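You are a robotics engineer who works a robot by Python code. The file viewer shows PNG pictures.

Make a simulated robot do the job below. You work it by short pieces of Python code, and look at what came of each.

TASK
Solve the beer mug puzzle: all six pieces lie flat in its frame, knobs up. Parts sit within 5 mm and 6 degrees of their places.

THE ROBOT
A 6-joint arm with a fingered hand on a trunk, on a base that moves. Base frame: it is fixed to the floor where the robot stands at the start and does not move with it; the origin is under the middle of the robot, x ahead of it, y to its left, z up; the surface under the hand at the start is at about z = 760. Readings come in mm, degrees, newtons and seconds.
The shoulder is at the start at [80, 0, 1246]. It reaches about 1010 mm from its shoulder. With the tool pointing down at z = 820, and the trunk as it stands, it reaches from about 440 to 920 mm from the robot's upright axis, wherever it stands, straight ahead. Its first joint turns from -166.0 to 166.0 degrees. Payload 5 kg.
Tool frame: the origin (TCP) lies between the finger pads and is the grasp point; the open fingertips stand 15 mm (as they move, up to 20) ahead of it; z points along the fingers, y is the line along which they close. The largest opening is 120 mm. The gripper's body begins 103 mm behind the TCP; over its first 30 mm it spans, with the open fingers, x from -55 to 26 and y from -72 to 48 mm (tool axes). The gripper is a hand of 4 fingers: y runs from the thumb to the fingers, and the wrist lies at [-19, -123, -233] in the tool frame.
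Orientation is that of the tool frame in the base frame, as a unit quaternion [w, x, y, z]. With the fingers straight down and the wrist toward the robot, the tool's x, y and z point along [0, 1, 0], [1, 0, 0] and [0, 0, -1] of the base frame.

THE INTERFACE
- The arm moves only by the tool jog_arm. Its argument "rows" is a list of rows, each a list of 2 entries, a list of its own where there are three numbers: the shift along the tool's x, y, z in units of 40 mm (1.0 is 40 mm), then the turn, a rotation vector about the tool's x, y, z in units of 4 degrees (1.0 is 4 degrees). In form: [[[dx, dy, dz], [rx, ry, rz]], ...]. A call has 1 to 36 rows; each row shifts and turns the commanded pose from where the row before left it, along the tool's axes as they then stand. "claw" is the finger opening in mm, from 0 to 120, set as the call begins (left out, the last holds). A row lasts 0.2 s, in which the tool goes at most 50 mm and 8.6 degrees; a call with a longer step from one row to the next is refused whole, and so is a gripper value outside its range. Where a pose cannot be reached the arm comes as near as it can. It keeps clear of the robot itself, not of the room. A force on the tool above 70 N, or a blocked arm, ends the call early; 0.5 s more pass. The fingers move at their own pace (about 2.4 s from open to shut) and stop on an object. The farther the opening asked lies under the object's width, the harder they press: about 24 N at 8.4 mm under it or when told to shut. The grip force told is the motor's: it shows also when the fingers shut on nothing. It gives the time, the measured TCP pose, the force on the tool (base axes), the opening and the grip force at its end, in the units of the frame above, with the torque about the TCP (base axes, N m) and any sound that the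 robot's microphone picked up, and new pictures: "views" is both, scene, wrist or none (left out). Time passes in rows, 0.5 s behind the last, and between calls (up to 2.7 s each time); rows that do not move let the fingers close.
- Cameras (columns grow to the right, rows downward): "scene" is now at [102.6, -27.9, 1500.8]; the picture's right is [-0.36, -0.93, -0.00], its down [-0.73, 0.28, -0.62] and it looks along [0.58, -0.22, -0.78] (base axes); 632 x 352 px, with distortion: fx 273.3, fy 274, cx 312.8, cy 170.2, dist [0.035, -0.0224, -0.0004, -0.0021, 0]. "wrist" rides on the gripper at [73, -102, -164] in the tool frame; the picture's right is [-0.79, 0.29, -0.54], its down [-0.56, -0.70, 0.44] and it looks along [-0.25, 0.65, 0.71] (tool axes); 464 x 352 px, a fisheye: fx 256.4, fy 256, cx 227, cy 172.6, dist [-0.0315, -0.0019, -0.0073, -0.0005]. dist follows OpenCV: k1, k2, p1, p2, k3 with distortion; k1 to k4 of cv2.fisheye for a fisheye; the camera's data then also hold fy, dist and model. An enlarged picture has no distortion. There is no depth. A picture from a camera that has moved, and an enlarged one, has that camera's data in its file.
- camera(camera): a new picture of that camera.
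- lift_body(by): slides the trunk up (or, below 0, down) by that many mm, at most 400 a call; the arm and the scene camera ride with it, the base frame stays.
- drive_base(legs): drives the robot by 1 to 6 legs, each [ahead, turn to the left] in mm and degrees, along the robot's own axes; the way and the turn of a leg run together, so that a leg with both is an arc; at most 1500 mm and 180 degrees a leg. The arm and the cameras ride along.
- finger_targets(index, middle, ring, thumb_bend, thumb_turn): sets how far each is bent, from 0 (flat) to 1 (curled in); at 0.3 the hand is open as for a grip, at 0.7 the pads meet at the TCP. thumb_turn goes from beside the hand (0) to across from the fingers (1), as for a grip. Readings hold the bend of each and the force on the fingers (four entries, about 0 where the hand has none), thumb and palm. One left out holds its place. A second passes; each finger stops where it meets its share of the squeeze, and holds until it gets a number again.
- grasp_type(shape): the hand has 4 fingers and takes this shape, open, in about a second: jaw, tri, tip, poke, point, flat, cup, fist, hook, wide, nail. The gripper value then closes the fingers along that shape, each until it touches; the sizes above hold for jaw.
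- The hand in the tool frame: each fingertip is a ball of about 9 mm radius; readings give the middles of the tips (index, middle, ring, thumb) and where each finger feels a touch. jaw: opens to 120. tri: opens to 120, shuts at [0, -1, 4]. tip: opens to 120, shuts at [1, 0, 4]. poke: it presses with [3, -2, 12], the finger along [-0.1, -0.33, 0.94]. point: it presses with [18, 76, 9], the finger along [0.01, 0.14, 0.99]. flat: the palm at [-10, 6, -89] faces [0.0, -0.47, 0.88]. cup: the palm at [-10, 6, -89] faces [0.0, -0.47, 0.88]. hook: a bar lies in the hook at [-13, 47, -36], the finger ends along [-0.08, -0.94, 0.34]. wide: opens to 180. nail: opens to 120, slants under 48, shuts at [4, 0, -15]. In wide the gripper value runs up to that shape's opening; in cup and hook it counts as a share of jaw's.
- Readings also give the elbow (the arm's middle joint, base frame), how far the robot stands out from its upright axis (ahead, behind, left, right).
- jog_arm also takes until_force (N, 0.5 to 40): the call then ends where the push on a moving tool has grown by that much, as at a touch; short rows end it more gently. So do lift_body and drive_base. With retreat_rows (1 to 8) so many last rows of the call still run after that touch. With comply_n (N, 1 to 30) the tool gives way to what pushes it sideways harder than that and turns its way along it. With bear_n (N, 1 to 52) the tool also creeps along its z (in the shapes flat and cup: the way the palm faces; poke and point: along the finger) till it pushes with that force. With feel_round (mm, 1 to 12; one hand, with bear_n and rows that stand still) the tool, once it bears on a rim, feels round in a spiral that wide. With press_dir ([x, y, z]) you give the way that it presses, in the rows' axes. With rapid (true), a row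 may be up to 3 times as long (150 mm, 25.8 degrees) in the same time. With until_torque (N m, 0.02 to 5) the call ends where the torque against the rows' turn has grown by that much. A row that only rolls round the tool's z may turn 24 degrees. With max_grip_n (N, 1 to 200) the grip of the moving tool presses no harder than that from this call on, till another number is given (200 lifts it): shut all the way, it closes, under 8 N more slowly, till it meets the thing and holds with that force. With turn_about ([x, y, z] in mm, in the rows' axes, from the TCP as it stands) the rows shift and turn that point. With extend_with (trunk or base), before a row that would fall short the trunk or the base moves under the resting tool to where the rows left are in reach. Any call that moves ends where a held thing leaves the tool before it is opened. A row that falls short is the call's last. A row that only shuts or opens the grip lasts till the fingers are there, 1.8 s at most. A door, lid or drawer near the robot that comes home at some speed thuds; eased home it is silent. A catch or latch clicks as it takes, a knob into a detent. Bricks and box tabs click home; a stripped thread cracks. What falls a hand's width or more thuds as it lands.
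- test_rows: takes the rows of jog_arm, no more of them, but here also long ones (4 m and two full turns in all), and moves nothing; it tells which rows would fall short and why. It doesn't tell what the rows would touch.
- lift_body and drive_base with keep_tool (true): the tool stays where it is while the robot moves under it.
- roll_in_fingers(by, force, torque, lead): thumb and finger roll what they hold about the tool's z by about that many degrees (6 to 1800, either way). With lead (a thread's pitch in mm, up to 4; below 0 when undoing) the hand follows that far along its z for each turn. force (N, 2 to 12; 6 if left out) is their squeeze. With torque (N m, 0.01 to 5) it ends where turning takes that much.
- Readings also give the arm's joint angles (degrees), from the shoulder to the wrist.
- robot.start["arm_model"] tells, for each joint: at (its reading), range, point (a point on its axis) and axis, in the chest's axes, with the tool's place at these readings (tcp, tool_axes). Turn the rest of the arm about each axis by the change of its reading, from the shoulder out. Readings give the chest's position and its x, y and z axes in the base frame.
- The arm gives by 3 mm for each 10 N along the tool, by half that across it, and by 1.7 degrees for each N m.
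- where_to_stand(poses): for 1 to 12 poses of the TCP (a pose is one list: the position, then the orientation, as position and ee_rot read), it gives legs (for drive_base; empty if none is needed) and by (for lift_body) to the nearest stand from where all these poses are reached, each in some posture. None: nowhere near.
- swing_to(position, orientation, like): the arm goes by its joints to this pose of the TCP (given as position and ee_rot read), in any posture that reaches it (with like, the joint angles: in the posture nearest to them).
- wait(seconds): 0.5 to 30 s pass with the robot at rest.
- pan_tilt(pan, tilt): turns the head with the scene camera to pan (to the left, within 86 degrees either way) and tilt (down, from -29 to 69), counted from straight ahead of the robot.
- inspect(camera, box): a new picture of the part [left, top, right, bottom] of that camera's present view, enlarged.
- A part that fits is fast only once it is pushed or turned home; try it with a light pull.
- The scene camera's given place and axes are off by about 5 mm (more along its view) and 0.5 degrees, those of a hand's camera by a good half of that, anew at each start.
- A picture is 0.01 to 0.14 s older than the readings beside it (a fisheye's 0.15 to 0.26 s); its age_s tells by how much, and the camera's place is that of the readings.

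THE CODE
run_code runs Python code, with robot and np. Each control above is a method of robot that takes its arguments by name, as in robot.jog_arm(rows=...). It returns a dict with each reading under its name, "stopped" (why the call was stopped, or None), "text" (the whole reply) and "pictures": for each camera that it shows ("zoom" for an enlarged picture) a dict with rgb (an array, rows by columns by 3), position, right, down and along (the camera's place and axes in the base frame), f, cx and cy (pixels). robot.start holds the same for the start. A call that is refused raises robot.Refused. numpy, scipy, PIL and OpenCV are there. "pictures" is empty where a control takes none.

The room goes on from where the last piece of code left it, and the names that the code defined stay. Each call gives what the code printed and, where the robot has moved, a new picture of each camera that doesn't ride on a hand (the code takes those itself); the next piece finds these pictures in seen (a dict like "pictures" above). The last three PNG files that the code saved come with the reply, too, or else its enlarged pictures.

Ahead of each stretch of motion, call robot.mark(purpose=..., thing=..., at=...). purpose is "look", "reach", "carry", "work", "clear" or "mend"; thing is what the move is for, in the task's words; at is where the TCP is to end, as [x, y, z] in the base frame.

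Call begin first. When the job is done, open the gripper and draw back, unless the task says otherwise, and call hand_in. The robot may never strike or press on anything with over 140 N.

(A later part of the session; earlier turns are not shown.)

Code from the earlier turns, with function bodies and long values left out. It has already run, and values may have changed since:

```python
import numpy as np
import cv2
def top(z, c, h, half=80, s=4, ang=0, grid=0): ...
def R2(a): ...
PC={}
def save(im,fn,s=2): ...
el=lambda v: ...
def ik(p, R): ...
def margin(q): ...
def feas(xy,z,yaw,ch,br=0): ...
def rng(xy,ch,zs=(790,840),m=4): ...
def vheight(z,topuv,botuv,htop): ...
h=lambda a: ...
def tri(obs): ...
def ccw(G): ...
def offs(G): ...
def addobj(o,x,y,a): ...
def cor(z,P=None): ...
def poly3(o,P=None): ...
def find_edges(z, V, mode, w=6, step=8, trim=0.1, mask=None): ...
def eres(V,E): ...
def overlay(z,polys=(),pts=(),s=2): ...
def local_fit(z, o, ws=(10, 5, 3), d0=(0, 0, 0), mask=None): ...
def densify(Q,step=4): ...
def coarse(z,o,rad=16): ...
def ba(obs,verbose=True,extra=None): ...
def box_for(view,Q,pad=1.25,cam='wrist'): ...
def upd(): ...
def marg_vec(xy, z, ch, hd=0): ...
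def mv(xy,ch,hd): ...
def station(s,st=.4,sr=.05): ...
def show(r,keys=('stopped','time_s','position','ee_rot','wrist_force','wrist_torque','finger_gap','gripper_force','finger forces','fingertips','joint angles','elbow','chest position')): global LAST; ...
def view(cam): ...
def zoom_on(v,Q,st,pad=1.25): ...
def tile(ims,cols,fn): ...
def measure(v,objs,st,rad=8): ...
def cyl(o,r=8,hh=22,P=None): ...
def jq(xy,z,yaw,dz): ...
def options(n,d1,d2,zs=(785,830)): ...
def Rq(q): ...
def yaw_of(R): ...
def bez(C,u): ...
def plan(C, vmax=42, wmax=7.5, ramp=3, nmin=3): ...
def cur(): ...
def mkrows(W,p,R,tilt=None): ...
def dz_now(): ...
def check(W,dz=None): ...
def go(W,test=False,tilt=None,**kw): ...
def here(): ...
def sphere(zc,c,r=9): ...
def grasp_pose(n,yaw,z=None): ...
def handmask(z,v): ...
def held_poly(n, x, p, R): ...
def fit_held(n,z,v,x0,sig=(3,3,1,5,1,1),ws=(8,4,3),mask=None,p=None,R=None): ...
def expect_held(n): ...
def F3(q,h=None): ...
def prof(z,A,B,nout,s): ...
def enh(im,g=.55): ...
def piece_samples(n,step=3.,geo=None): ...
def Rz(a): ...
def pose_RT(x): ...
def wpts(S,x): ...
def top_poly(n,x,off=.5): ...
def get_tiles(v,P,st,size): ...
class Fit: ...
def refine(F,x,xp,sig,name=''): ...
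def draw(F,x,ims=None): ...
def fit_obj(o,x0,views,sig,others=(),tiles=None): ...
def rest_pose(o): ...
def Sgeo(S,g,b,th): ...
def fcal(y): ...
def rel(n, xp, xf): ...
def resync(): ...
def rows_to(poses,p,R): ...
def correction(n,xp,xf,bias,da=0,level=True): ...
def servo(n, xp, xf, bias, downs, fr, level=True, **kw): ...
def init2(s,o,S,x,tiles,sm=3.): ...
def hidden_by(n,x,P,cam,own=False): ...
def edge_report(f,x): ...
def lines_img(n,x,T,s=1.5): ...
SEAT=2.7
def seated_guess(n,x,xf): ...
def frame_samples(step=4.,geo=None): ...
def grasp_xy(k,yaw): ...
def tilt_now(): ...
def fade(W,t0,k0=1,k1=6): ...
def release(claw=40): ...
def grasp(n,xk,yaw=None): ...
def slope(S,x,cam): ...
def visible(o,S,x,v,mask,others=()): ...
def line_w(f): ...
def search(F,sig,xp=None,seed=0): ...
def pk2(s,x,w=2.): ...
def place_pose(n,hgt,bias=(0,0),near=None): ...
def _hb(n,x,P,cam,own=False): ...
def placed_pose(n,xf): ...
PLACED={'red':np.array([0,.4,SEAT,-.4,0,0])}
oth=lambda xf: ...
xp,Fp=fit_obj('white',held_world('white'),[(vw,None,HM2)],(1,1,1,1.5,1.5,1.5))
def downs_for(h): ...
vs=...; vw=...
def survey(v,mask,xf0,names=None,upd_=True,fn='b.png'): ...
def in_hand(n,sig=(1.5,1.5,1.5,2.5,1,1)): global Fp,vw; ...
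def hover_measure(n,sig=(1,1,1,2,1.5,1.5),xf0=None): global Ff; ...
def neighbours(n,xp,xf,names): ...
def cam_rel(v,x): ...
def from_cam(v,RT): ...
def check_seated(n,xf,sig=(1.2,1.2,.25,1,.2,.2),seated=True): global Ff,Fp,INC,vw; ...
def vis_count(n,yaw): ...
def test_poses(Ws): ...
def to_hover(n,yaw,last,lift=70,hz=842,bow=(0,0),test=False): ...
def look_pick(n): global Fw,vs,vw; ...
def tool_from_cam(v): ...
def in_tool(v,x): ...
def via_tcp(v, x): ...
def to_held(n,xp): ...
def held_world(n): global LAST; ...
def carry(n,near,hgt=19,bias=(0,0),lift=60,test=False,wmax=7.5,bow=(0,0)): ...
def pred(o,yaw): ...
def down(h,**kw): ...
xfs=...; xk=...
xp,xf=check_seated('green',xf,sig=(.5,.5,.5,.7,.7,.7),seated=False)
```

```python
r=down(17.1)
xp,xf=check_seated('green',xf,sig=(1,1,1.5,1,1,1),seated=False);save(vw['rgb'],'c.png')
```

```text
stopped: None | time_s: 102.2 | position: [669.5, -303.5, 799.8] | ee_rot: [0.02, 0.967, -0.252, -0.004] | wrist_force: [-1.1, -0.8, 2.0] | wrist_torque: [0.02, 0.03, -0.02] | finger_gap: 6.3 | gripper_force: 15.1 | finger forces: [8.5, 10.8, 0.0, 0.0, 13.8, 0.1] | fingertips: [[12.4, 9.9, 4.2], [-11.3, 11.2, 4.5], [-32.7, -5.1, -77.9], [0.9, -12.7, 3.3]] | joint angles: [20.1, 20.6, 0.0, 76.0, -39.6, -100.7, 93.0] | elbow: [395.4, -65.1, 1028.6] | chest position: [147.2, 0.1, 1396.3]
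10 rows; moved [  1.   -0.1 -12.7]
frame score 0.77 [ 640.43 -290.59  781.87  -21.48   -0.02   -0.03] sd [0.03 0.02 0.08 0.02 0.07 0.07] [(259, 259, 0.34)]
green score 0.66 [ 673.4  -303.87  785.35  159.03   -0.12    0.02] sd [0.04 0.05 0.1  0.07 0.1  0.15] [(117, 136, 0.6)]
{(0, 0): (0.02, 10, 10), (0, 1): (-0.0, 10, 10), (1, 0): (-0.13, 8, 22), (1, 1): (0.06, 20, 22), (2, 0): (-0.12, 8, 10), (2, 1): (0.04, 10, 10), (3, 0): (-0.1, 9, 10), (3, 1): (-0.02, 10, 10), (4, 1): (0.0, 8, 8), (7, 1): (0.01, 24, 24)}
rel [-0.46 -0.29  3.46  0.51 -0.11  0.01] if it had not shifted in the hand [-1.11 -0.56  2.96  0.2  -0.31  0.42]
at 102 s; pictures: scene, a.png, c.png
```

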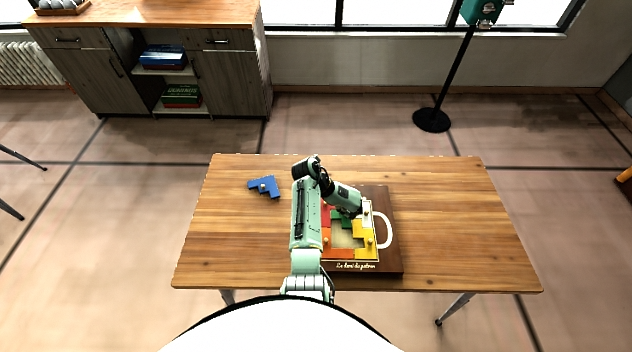

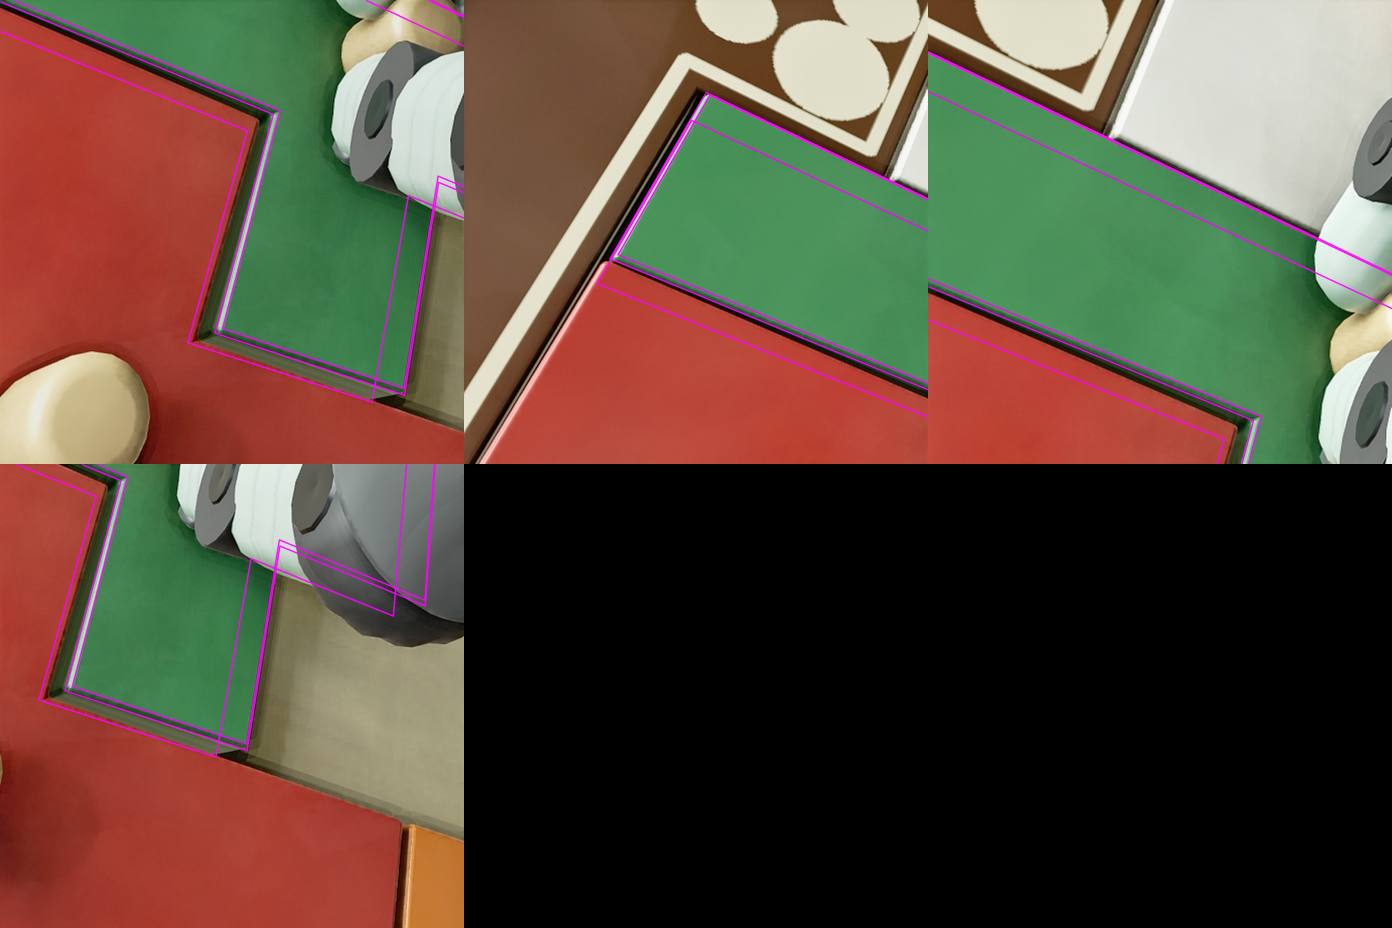

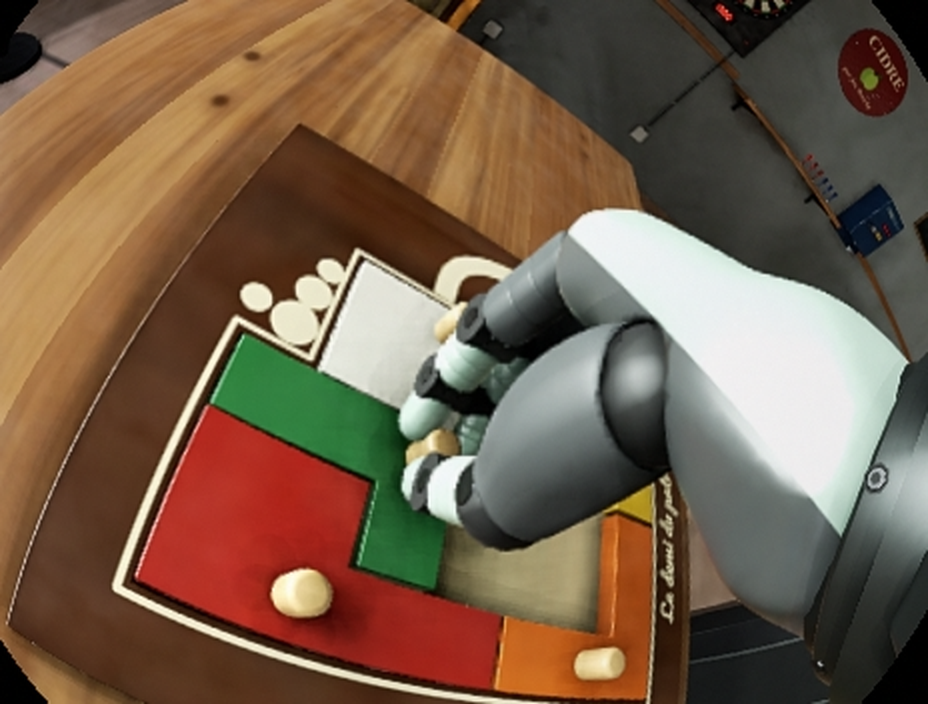

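```python
robot.mark(purpose='work',thing='green puzzle piece',at=[671,-304,800])
r=servo('green',xp,xf,(1.3,-.3),[0]*4,[.25,.5,.75,1],level=False,until_force=3)
xp,xf=check_seated('green',xf,sig=(1,1,.5,1,.5,.5))
options('blue',150,250);options('blue',150,270)
```

```text
correction [ 1.63 -0.65  0.  ] [ 0.    0.   -0.51]
stopped: None | time_s: 103.4 | position: [670.3, -303.9, 798.8] | ee_rot: [0.021, 0.966, -0.257, -0.004] | wrist_force: [-2.3, -0.7, 3.5] | wrist_torque: [-0.03, 0.04, 0.01] | finger_gap: 6.3 | gripper_force: 14.8 | finger forces: [8.6, 12.2, 0.0, 0.0, 13.5, 0.0] | fingertips: [[12.4, 9.9, 4.2], [-11.3, 11.2, 4.5], [-32.7, -5.1, -77.9], [0.9, -12.7, 3.3]] | joint angles: [20.1, 20.9, 0.0, 75.3, -39.6, -101.0, 93.6] | elbow: [399.5, -60.6, 1027.9] | chest position: [146.9, -1.1, 1396.7]
moved [ 0.8 -0.4 -1. ] asked [ 1.6 -0.6  0. ] turned [-0.12  0.02 -0.58]
frame score 0.78 [ 641.17 -290.39  782.19  -21.43    0.06    0.05] sd [0.03 0.02 0.08 0.02 0.07 0.07] [(258, 258, 0.35)]
green score 0.67 [ 674.26 -303.79  785.16  159.46   -0.47    0.14] sd [0.04 0.05 0.1  0.07 0.11 0.15] [(118, 136, 0.5)]
{(0, 0): (0.02, 10, 10), (0, 1): (0.0, 10, 10), (1, 0): (-0.04, 17, 22), (1, 1): (-0.07, 14, 22), (2, 0): (-0.17, 6, 10), (2, 1): (-0.02, 10, 10), (3, 0): (-0.06, 9, 10), (3, 1): (0.08, 10, 10), (4, 1): (-0.05, 8, 8), (7, 1): (-0.02, 24, 24)}
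rel [-0.31 -0.39  3.02  0.89 -0.52 -0.1 ] if it had not shifted in the hand [-0.16 -0.47  2.91 -0.08 -0.15  0.04]
blue 150 250 turn 161 margin 7.6 yaw -76 ok (-80, -72) [ -5.  39.  44. -37. -79.  88.] [  47.   31.   42.   27.  -98. -133.]
blue 150 250 turn -199 margin 6.5 yaw 52 ok (50, 52) [ 15.  41.  40.  37. -69. -77.] [  23.   20.   59.  -30. -101.  124.]
blue 150 270 turn 161 margin 6.2 yaw 38 ok (34, 38) [ 14.  34.  53.  32. -65. -60.] [  25.   27.   44.  -25. -100.  139.]
blue 150 270 turn -199 margin 8.5 yaw 48 ok (38, 52) [ 15.  38.  44.  35. -68. -72.] [ 23.  23.  51. -29. -98. 130.]
at 103 s; pictures: scene, a.png
```

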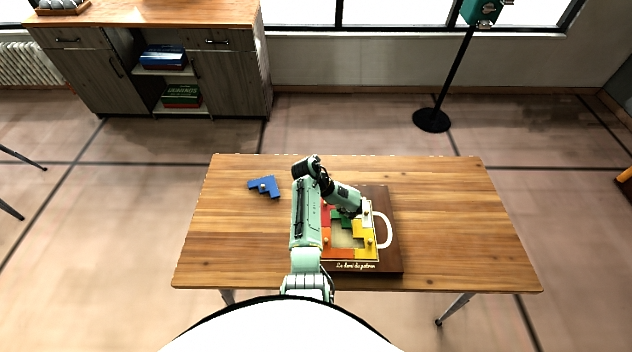

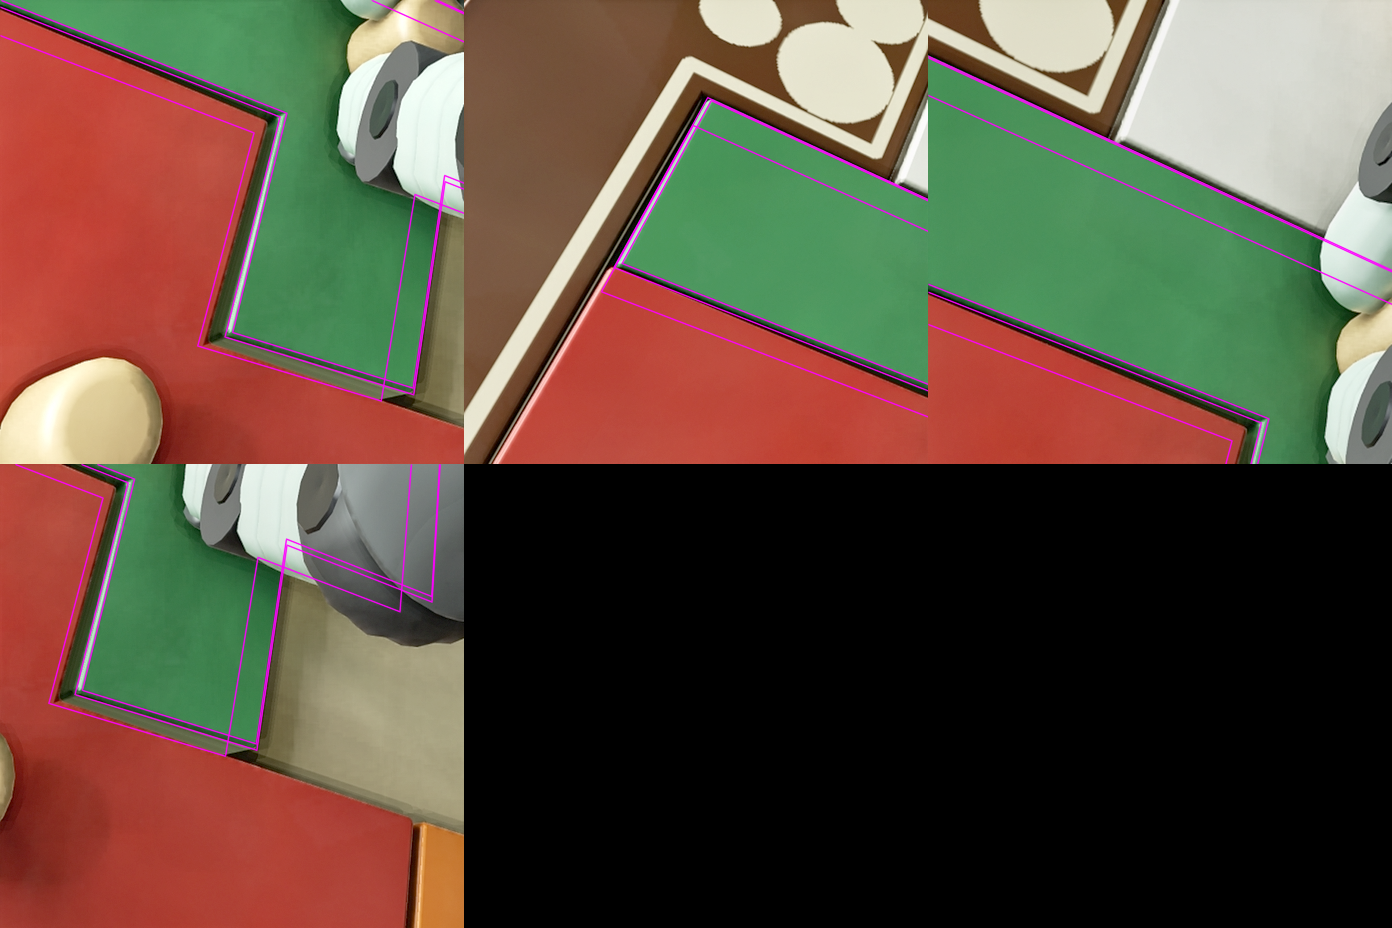

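```python
r=servo('green',xp,xf,(.9,-.2),[-.7,-1.3,-1.3],[.1,.55,1],level=False)
xp,xf=check_seated('green',xf,sig=(1,1,.5,1,.5,.5))
```

```text
correction [ 1.2  -0.27 -0.  ] [ 0.    0.   -0.89]
stopped: None | time_s: 104.4 | position: [671.4, -302.9, 799.7] | ee_rot: [0.02, 0.964, -0.264, -0.004] | wrist_force: [-2.0, 1.8, -1.2] | wrist_torque: [0.04, 0.05, 0.0] | finger_gap: 6.3 | gripper_force: 15.0 | finger forces: [8.1, 12.3, 0.1, 0.1, 13.6, 0.1] | fingertips: [[12.4, 9.9, 4.2], [-11.3, 11.2, 4.5], [-32.7, -5.1, -77.9], [0.9, -12.7, 3.3]] | joint angles: [20.0, 21.3, 0.0, 74.8, -39.5, -101.4, 94.5] | elbow: [398.6, -61.1, 1028.6] | chest position: [147.3, -1.0, 1396.7]
moved [1.1 1.  0.9] asked [ 1.2 -0.2  1.3] turned [ 0.1  -0.05 -0.83]
frame score 0.79 [ 639.92 -289.37  782.61  -21.44    0.11    0.08] sd [0.03 0.02 0.08 0.02 0.07 0.07] [(257, 257, 0.34)]
green score 0.67 [ 674.63 -302.09  785.59  158.99   -0.97    0.17] sd [0.04 0.04 0.1  0.07 0.11 0.15] [(117, 136, 0.44)]
{(0, 0): (0.01, 10, 10), (0, 1): (-0.0, 10, 10), (1, 0): (0.02, 17, 22), (1, 1): (-0.04, 10, 22), (2, 0): (-0.12, 10, 10), (2, 1): (0.06, 10, 10), (3, 0): (-0.05, 8, 10), (3, 1): (0.01, 10, 10), (4, 1): (0.01, 8, 8), (7, 1): (-0.0, 24, 24)}
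rel [ 0.95  0.84  3.06  0.43 -1.03 -0.31] if it had not shifted in the hand [ 1.03  1.12  3.9   0.01 -0.51 -0.24]
at 104 s; pictures: scene, a.png
```

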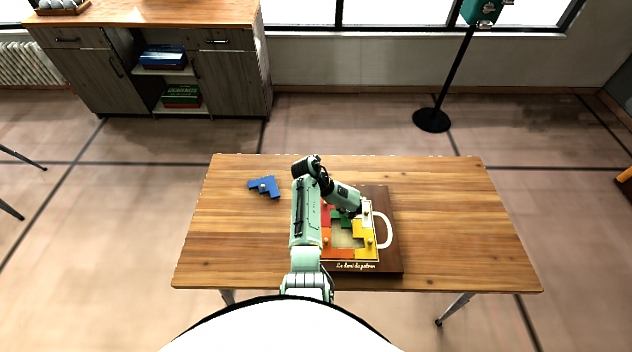

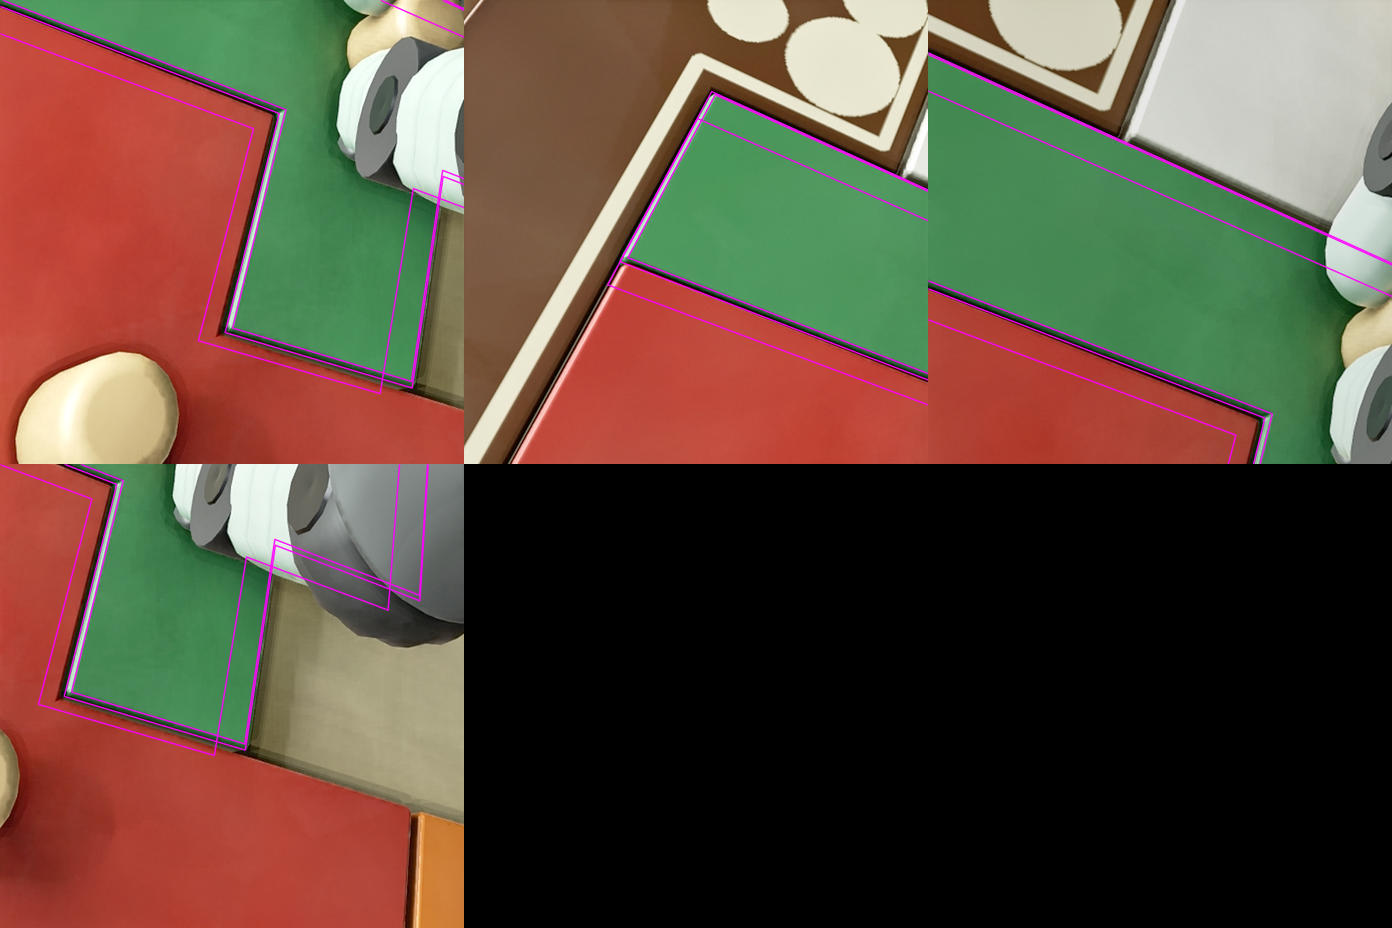

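```python
PLACED['green']=np.array([.95,.7,SEAT,.3,0,0]);PLACED['red']=np.array([.7,.8,SEAT,0,0,0])
if to_hover('blue',-76,'green',lift=55):
    xk=look_pick('blue')
```

```text
[[671, -303, 802, -121], [674, -300, 822, -119], [694, -278, 842, -114], [719, -249, 851, -108], [746, -219, 855, -102], [772, -190, 857, -97], [799, -160, 858, -92], [825, -130, 857, -87], [852, -101, 854, -83], [876, -73, 848, -78], [889, -59, 843, -76], [890, -57, 842, -76]]
12 rows; q min [  -5.   21.   56.  -38. -105.   80.] max [ 21.  37.  83. -37. -87.  93.] max step [4. 3. 6. 0. 4. 4.] elbow zmin 1031.0
every row is in reach
stopped: None | time_s: 105.9 | finger_gap: 37.3 | wrist_force: [1.2, 0.3, 0.1] | position: [672.8, -303.4, 800.0]
stopped: None | time_s: 108.7 | position: [892.5, -58.0, 842.9] | ee_rot: [0.0, 0.993, 0.122, 0.002] | wrist_force: [0.6, 0.6, -0.8] | wrist_torque: [0.01, -0.01, -0.03] | finger_gap: 37.8 | gripper_force: 0.1 | finger forces: [0.1, 0.0, 0.1, 0.1, 0.1, 0.0] | fingertips: [[11.5, 27.5, 4.0], [-10.3, 26.9, 4.0], [-33.3, -8.8, -66.0], [0.2, -28.2, 2.9]] | joint angles: [-5.1, 36.9, 0.0, 56.7, -36.5, -87.5, 80.9] | elbow: [504.3, 24.7, 1092.3] | chest position: [147.2, -0.5, 1394.8]
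measured - commanded [ 2.2 -0.7  0.9] [ 0.03 -0.23  0.01]
blue score 0.61 [892.46 -53.27 773.47  -1.78   0.29  -0.13] sd [0.02 0.1  0.24 0.05 0.13 0.13] [(176, 178, 0.41)]
[891.05 -55.24 772.73  -1.97   0.     0.  ]
{(0, 0): (0.06, 10, 10), (0, 1): (-0.06, 10, 10), (1, 0): (-0.22, 9, 10), (1, 1): (0.02, 10, 10), (1, 2): (0.04, 9, 10), (5, 1): (0.0, 28, 28), (6, 0): (0.03, 34, 34), (6, 1): (-0.02, 34, 34), (7, 0): (-0.09, 10, 10), (7, 1): (0.12, 10, 10), (7, 2): (-0.02, 10, 10)}
at 109 s; pictures: scene, c.png, a.png
```

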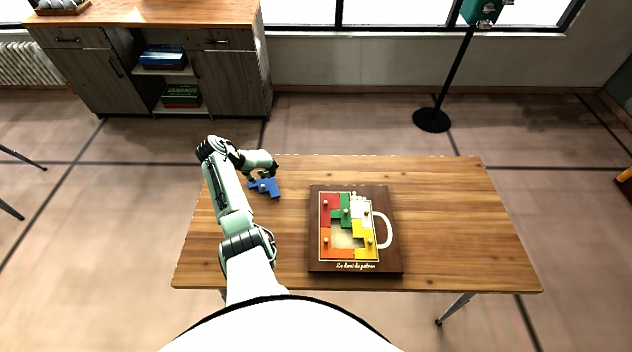

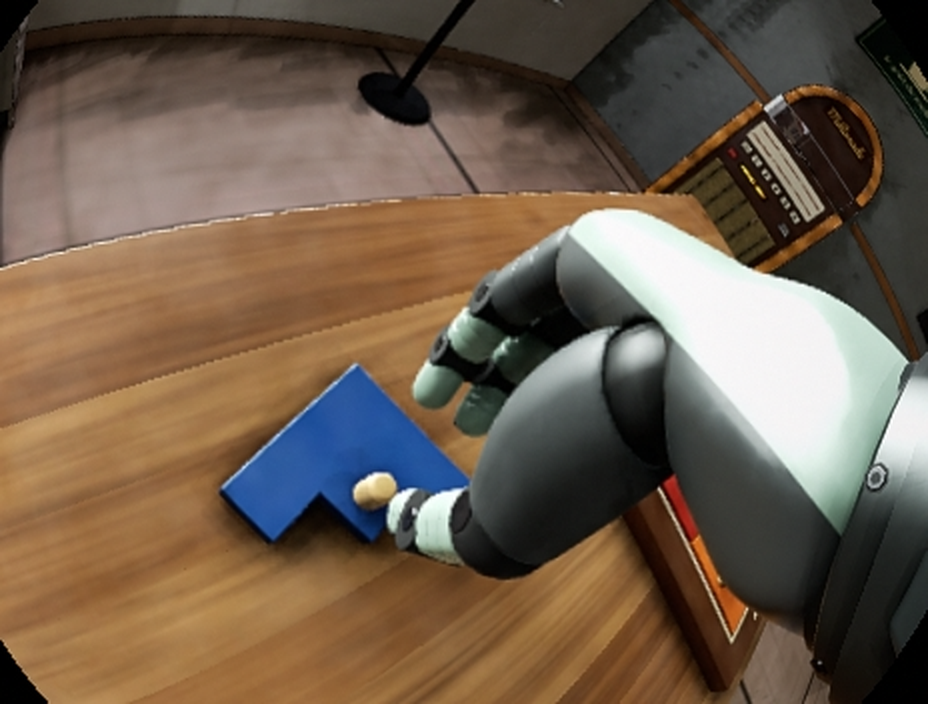

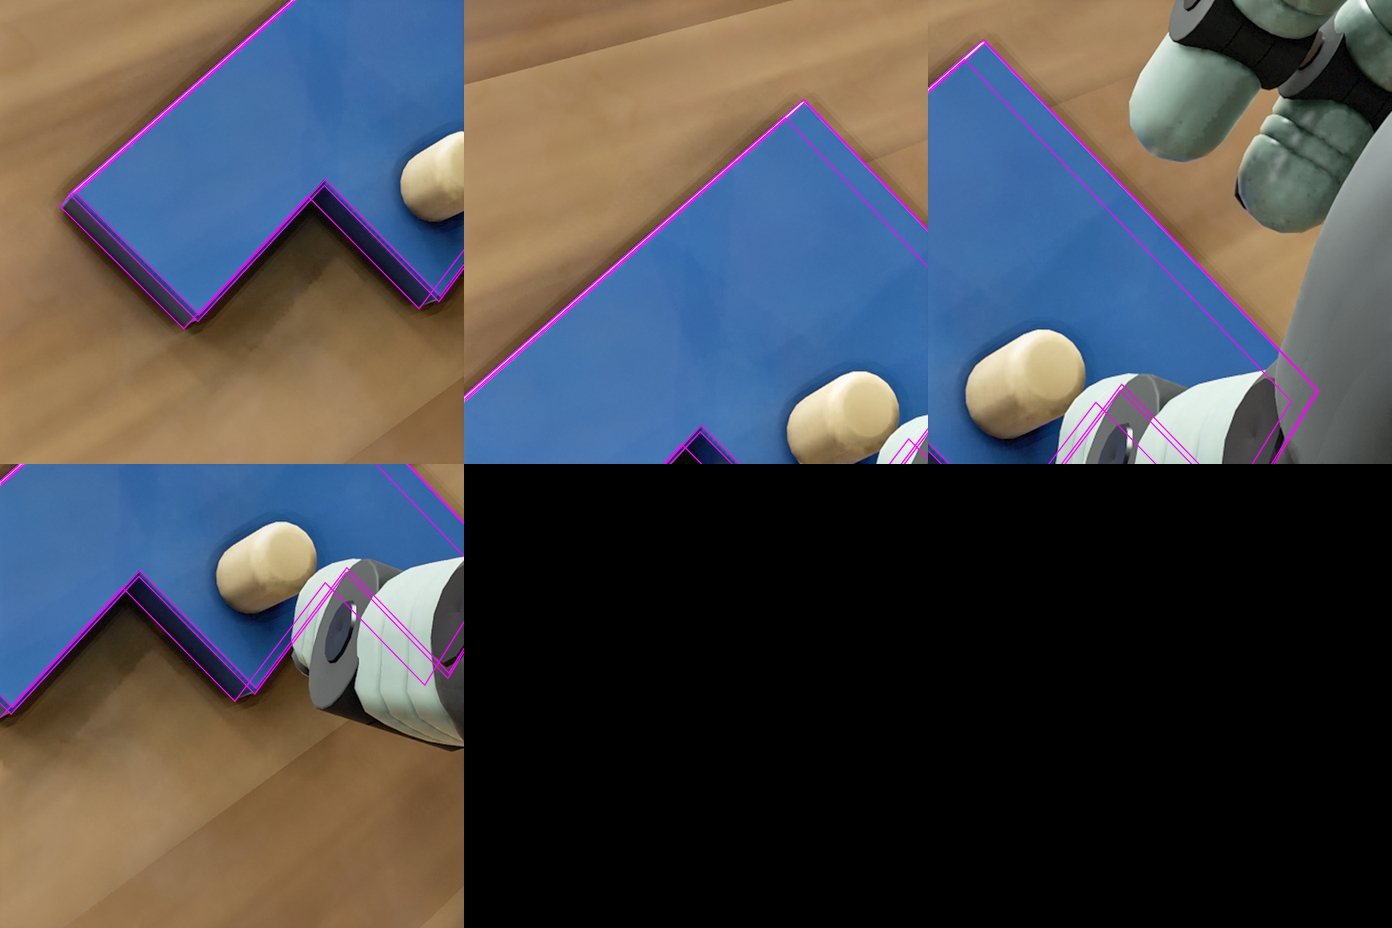

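```python
SEAT=2.9
xfs,rs_=survey(vs,None,xfs,fn=None)
z=zoom_on(vs,poly3('frame'),None,1.1);save(top(cor(z),xfs,xfs[2]+SEAT,140,3.5,xfs[3]),'b.png',1)
def fpoly(n,d,g=.55):
    Q=PC[n]['G']*36+PC[n]['O']*g;return Q@R2(90*PC[n]['r']+d[3]).T+(PC[n]['kb']-[3.5,2.5])*36+d[:2]
def clearance(n,d,PL):
    A=fpoly(n,d);best=9
    for m,e in PL.items():
        if m==n: continue
        B=fpoly(m,e)
        for X,Y in((A,B),(B,A)):
            Yf=Y.astype(np.float32);best=min(best,min(-cv2.pointPolygonTest(Yf,(float(a),float(b)),True) for a,b in X))
    return best
def best_spot(n,PL):
    from scipy.optimize import minimize
    r=minimize(lambda y:-clearance(n,np.array([y[0],y[1],0,y[2]]),PL)+.02*np.abs(y-[0,.6,0]).sum(),[0,.5,0],method='Nelder-Mead',options=dict(initial_simplex=[[0,.5,0],[.5,.5,0],[0,1,0],[0,.5,.3]]));return r.x.round(2),round(-r.fun,2)
print(best_spot('blue',rs_))
```

```text
frame score 0.82 [ 634.11 -290.52  781.68  -21.3     0.03   -0.23] sd [0.16 0.11 0.37 0.03 0.07 0.06] [(398, 398, 0.21)]
red score 0.79 [ 728.34 -249.58  784.97  -21.47    0.07   -0.2 ] sd [0.11 0.08 0.1  0.08 0.06 0.06] [(86, 86, 0.61)]
    scene red rel [ 0.94  0.38  2.88 -0.17  0.02  0.04]
white score 0.88 [ 642.2  -371.02  784.54  158.97    0.06   -0.18] sd [0.11 0.08 0.11 0.1  0.06 0.08] [(108, 108, 0.19)]
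    scene white rel [ 0.79 -0.05  2.87  0.27  0.    0.05]
yellow score 0.75 [ 540.54 -332.52  784.17  248.5     0.05   -0.2 ] sd [0.09 0.07 0.1  0.08 0.05 0.06] [(186, 191, 0.39)]
    scene yellow rel [ 0.09 -1.11  2.88 -0.2   0.    0.03]
orange score 0.72 [ 593.67 -196.36  784.49  248.25    0.06   -0.22] sd [0.1  0.08 0.1  0.1  0.06 0.05] [(77, 98, 0.6)]
    scene orange rel [ 0.13  1.05  2.91 -0.45  0.02  0.02]
green score 0.66 [ 669.35 -302.94  784.71  158.78    0.04   -0.2 ] sd [0.1  0.08 0.1  0.08 0.05 0.06] [(157, 158, 0.65)]
    scene green rel [ 1.36  1.24  2.9   0.08 -0.    0.03]
(array([-0.  ,  0.88,  0.  ]), np.float64(0.76))
at 109 s; pictures: b.png
```

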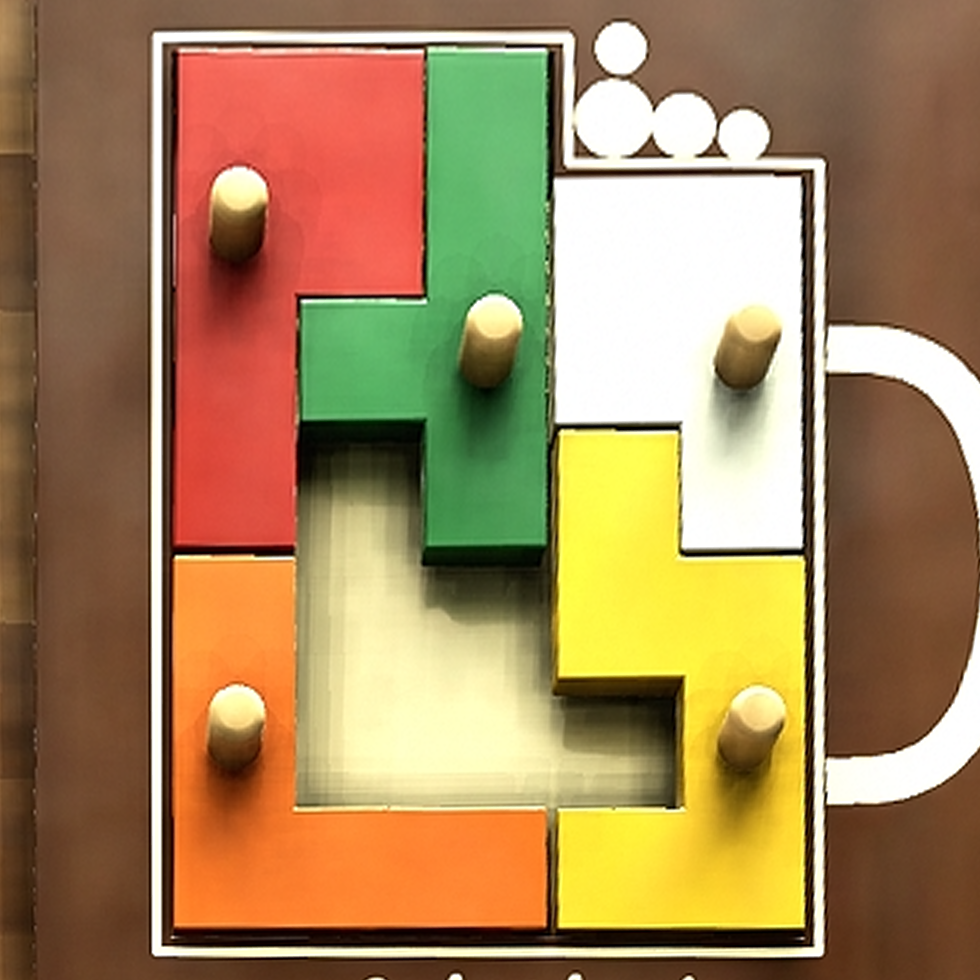

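```python
for n in rs_: PLACED[n]=rs_[n]*[1,1,1,1,0,0]-[.35,0,0,0,0,0]
if grasp('blue',via_tcp(vw,xk)):
    x=in_hand('blue',(2,2,1,4,1,1));tile(lines_img('blue',x,Fp[0].tiles,1),3,'b.png')
    tg=place_pose('blue',22,(-.3,.85),near=85);print(tg)
    h1=here()+[0,0,100,0];d=tg-h1
    W=plan([h1,h1+[d[0]*.25,d[1]*.25,-15,d[3]*.3],tg+[-d[0]*.1,-d[1]*.1,45,-d[3]*.2],tg+[0,0,35,0],tg],vmax=34,wmax=7.8,ramp=4);check(W,250);print(W.round().astype(int).tolist())
```

```text
grasp at [890.7 -54.4 789.8 -76. ]
7 rows; q min [ -6.  37.  44. -37. -87.  81.] max [ -5.  39.  55. -37. -79.  87.] max step [0. 0. 3. 0. 2. 1.] elbow zmin 1095.0
stopped: None | time_s: 111.4 | position: [890.2, -53.9, 790.2] | ee_rot: [-0.001, 0.993, 0.122, 0.002] | wrist_force: [-0.3, 0.3, -0.3] | wrist_torque: [-0.04, 0.02, 0.0] | finger_gap: 37.8 | gripper_force: 0.0 | finger forces: [0.1, 0.1, 0.0, 0.0, 0.0, 0.0] | fingertips: [[11.5, 27.5, 4.0], [-10.3, 26.9, 4.0], [-33.3, -8.8, -66.0], [0.2, -28.2, 2.9]] | joint angles: [-5.4, 38.3, 0.0, 45.3, -37.1, -79.6, 87.2] | elbow: [507.5, 26.5, 1102.0] | chest position: [147.2, -0.4, 1394.8]
measured - commanded [-0.5  0.5  0.4] [ 0.14 -0.21  0.  ]
stopped: None | time_s: 113.7 | position: [890.6, -53.8, 790.5] | ee_rot: [-0.001, 0.993, 0.122, 0.002] | wrist_force: [0.0, 0.8, 0.6] | wrist_torque: [-0.02, -0.01, -0.02] | finger_gap: 8.9 | gripper_force: 9.5 | finger forces: [2.2, 2.7, 0.0, 0.0, 4.3, 0.0] | fingertips: [[11.2, 11.5, 4.4], [-12.3, 13.1, 4.2], [-33.3, -8.0, -68.9], [0.4, -12.3, 3.6]] | joint angles: [-5.4, 38.3, 0.0, 45.4, -37.1, -79.6, 87.2] | elbow: [507.5, 26.5, 1102.0] | chest position: [147.3, -0.4, 1394.8]
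blue score 0.59 [890.72 -52.61 774.46  -1.51   0.12  -0.19] sd [0.02 0.09 0.19 0.03 0.1  0.19] [(138, 145, 0.43)]
{(0, 0): (0.1, 10, 10), (0, 1): (-0.04, 10, 10), (1, 1): (-0.12, 5, 5), (1, 2): (-0.0, 10, 10), (5, 1): (-0.0, 7, 7), (6, 0): (0.03, 34, 34), (6, 1): (-0.01, 34, 34), (7, 0): (-0.1, 7, 10), (7, 1): (0.05, 10, 10), (7, 2): (0.0, 10, 10)}
held [-0.66 -1.58 16.89 74.54  0.03 -0.  ]
[ 600.98329817 -278.28689287  820.37572227   84.11501452]
25 rows; q min [  -6.    8.   45.  -37. -105. -130.] max [ 47.  39.  89.  37. -61.  87.] max step [ 4.  5.  8.  8.  5. 13.] elbow zmin 1099.0
[[890, -54, 890, -76], [887, -57, 890, -73], [878, -64, 888, -68], [865, -73, 886, -61], [852, -84, 884, -53], [838, -95, 882, -45], [823, -106, 881, -38], [808, -117, 879, -30], [794, -129, 877, -22], [779, -141, 876, -15], [764, -152, 874, -7], [749, -164, 872, 1], [733, -176, 871, 8], [719, -187, 869, 16], [704, -199, 867, 24], [689, -210, 865, 32], [675, -221, 863, 39], [661, -232, 860, 47], [647, -243, 857, 55], [633, -253, 854, 62], [621, -263, 849, 70], [610, -272, 842, 77], [603, -277, 832, 83], [601, -278, 822, 84], [601, -278, 820, 84]]
at 114 s; pictures: scene, b.png
```

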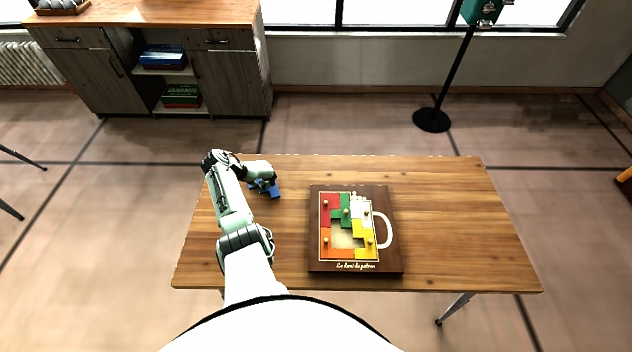

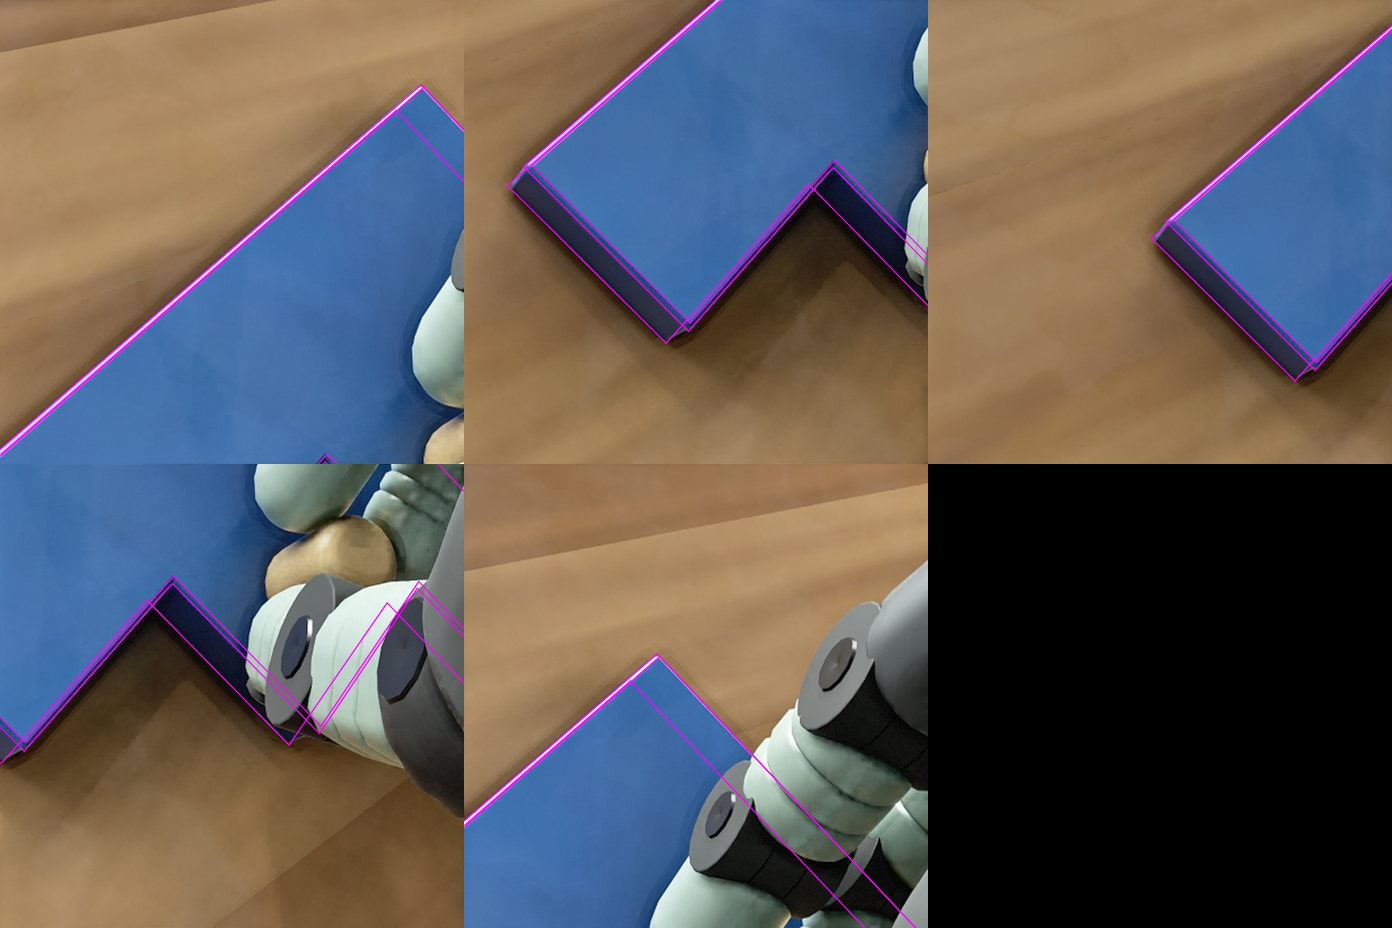

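```python
robot.mark(purpose='carry',thing='blue puzzle piece',at=tg[:3].round().tolist())
r=robot.lift_body(by=100);show(r);resync()
x=in_hand('blue',(1.5,1.5,1,3,1.5,1.5))
tg=place_pose('blue',23,(-.3,.85),near=85);h1=here();d=tg-h1
W=plan([h1,h1+[d[0]*.25,d[1]*.25,-15,d[3]*.3],tg+[-d[0]*.1,-d[1]*.1,45,-d[3]*.2],tg+[0,0,35,0],tg],vmax=34,wmax=7.5,ramp=4);check(W)
t=test_poses(W);print(t)
if t.startswith('every') and not r['stopped'] and r['finger_gap']>1:
    go(W);xp,xf=hover_measure('blue');INC=cam_rel(vw,xp);neighbours('blue',xp,xf,['orange','yellow'])
```

```text
stopped: None | time_s: 115.3 | position: [890.1, -54.5, 889.9] | ee_rot: [-0.001, 0.993, 0.122, 0.002] | wrist_force: [0.8, 0.0, -0.9] | wrist_torque: [0.02, 0.01, 0.01] | finger_gap: 9.0 | gripper_force: 14.7 | finger forces: [6.2, 9.5, 0.0, 0.0, 12.4, 0.0] | fingertips: [[11.9, 9.1, 4.6], [-12.3, 13.1, 4.2], [-33.5, -5.6, -78.0], [0.8, -12.2, 1.2]] | joint angles: [-5.4, 38.2, 0.0, 45.8, -37.0, -79.9, 87.0] | elbow: [507.0, 24.7, 1198.0] | chest position: [148.5, 0.3, 1493.3]
blue score 0.70 [892.04 -52.85 874.55  -3.18   4.68   1.49] sd [0.02 0.09 0.18 0.03 0.09 0.13] [(138, 143, 0.32)]
{(0, 0): (-0.01, 10, 10), (0, 1): (-0.01, 10, 10), (1, 0): (-0.06, 2, 4), (1, 1): (-0.03, 4, 4), (1, 2): (0.01, 10, 10), (5, 1): (0.0, 7, 7), (6, 0): (0.04, 34, 34), (6, 1): (-0.01, 34, 34), (7, 0): (-0.12, 7, 10), (7, 1): (0.04, 10, 10), (7, 2): (0.0, 10, 10)}
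held [-0.82 -0.94 16.8  72.85  4.82 -0.55]
26 rows; q min [  -6.    9.   46.  -37. -106. -131.] max [ 46.  38.  90.  37. -61.  87.] max step [ 4.  5.  8.  8.  5. 13.] elbow zmin 1097.0
every row is in reach
stopped: None | time_s: 120.8 | position: [600.2, -279.5, 822.4] | ee_rot: [-0.001, 0.037, 0.999, 0.0] | wrist_force: [-0.9, 0.8, -0.5] | wrist_torque: [0.01, 0.01, 0.01] | finger_gap: 8.1 | gripper_force: 14.7 | finger forces: [6.3, 11.0, 0.0, 0.0, 12.1, 0.1] | fingertips: [[11.7, 10.0, 4.3], [-12.0, 13.2, 4.4], [-33.5, -5.6, -78.0], [-0.2, -12.7, 3.2]] | joint angles: [46.5, 28.6, 0.0, 51.1, 27.4, -104.8, -131.1] | elbow: [381.5, -165.0, 1152.0] | chest position: [148.1, -0.1, 1493.4]
measured - commanded [-0.6 -0.5  1.1] [ 0.    0.11 -0.05]
blue score 0.61 [ 601.18 -280.59  806.09  157.84   -4.4    -0.37] sd [0.03 0.09 0.2  0.03 0.1  0.14] [(135, 142, 0.49)]
{(0, 0): (0.01, 10, 10), (0, 1): (-0.0, 10, 10), (1, 0): (-0.14, 3, 4), (1, 1): (0.01, 3, 4), (1, 2): (0.02, 10, 10), (5, 0): (-0.01, 6, 6), (6, 0): (-0.11, 33, 34), (6, 1): (0.03, 34, 34), (7, 0): (-0.11, 6, 10), (7, 1): (0.04, 10, 10), (7, 2): (-0.02, 10, 10)}
held [-1.78 -1.24 17.61 72.01  4.3  -0.91]
frame score 0.77 [ 634.2  -295.85  781.24  -21.26   -0.07    0.18] sd [0.07 0.05 0.13 0.02 0.07 0.09] [(237, 237, 0.32)]
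{(0, 3): (0.11, 37, 37), (0, 4): (-0.08, 45, 45), (1, 4): (-0.18, 3, 3), (2, 3): (0.04, 4, 4), (2, 4): (-0.08, 8, 8), (3, 3): (0.01, 28, 28), (4, 3): (0.03, 19, 19), (5, 3): (0.11, 46, 46), (5, 4): (-0.13, 46, 46)}
rel [-0.37  2.2  24.76 -0.91 -3.83 -2.08]
orange score 0.62 [ 593.56 -201.7   784.19  248.8    -0.01    0.19] sd [0.03 0.12 0.13 0.04 0.08 0.09] [(96, 102, 0.58)]
    orange rel [-0.02  1.01  2.94  0.06  0.05  0.03] known [-0.22  1.05  2.91 -0.45  0.    0.  ]
yellow score 0.71 [ 540.55 -337.71  784.35  248.71   -0.06    0.23] sd [0.04 0.03 0.09 0.04 0.08 0.08] [(222, 230, 0.44)]
    yellow rel [-0.11 -0.97  2.77 -0.03 -0.01  0.05] known [-0.26 -1.11  2.88 -0.2   0.    0.  ]
at 121 s; pictures: scene, c.png, a.png, b.png
```

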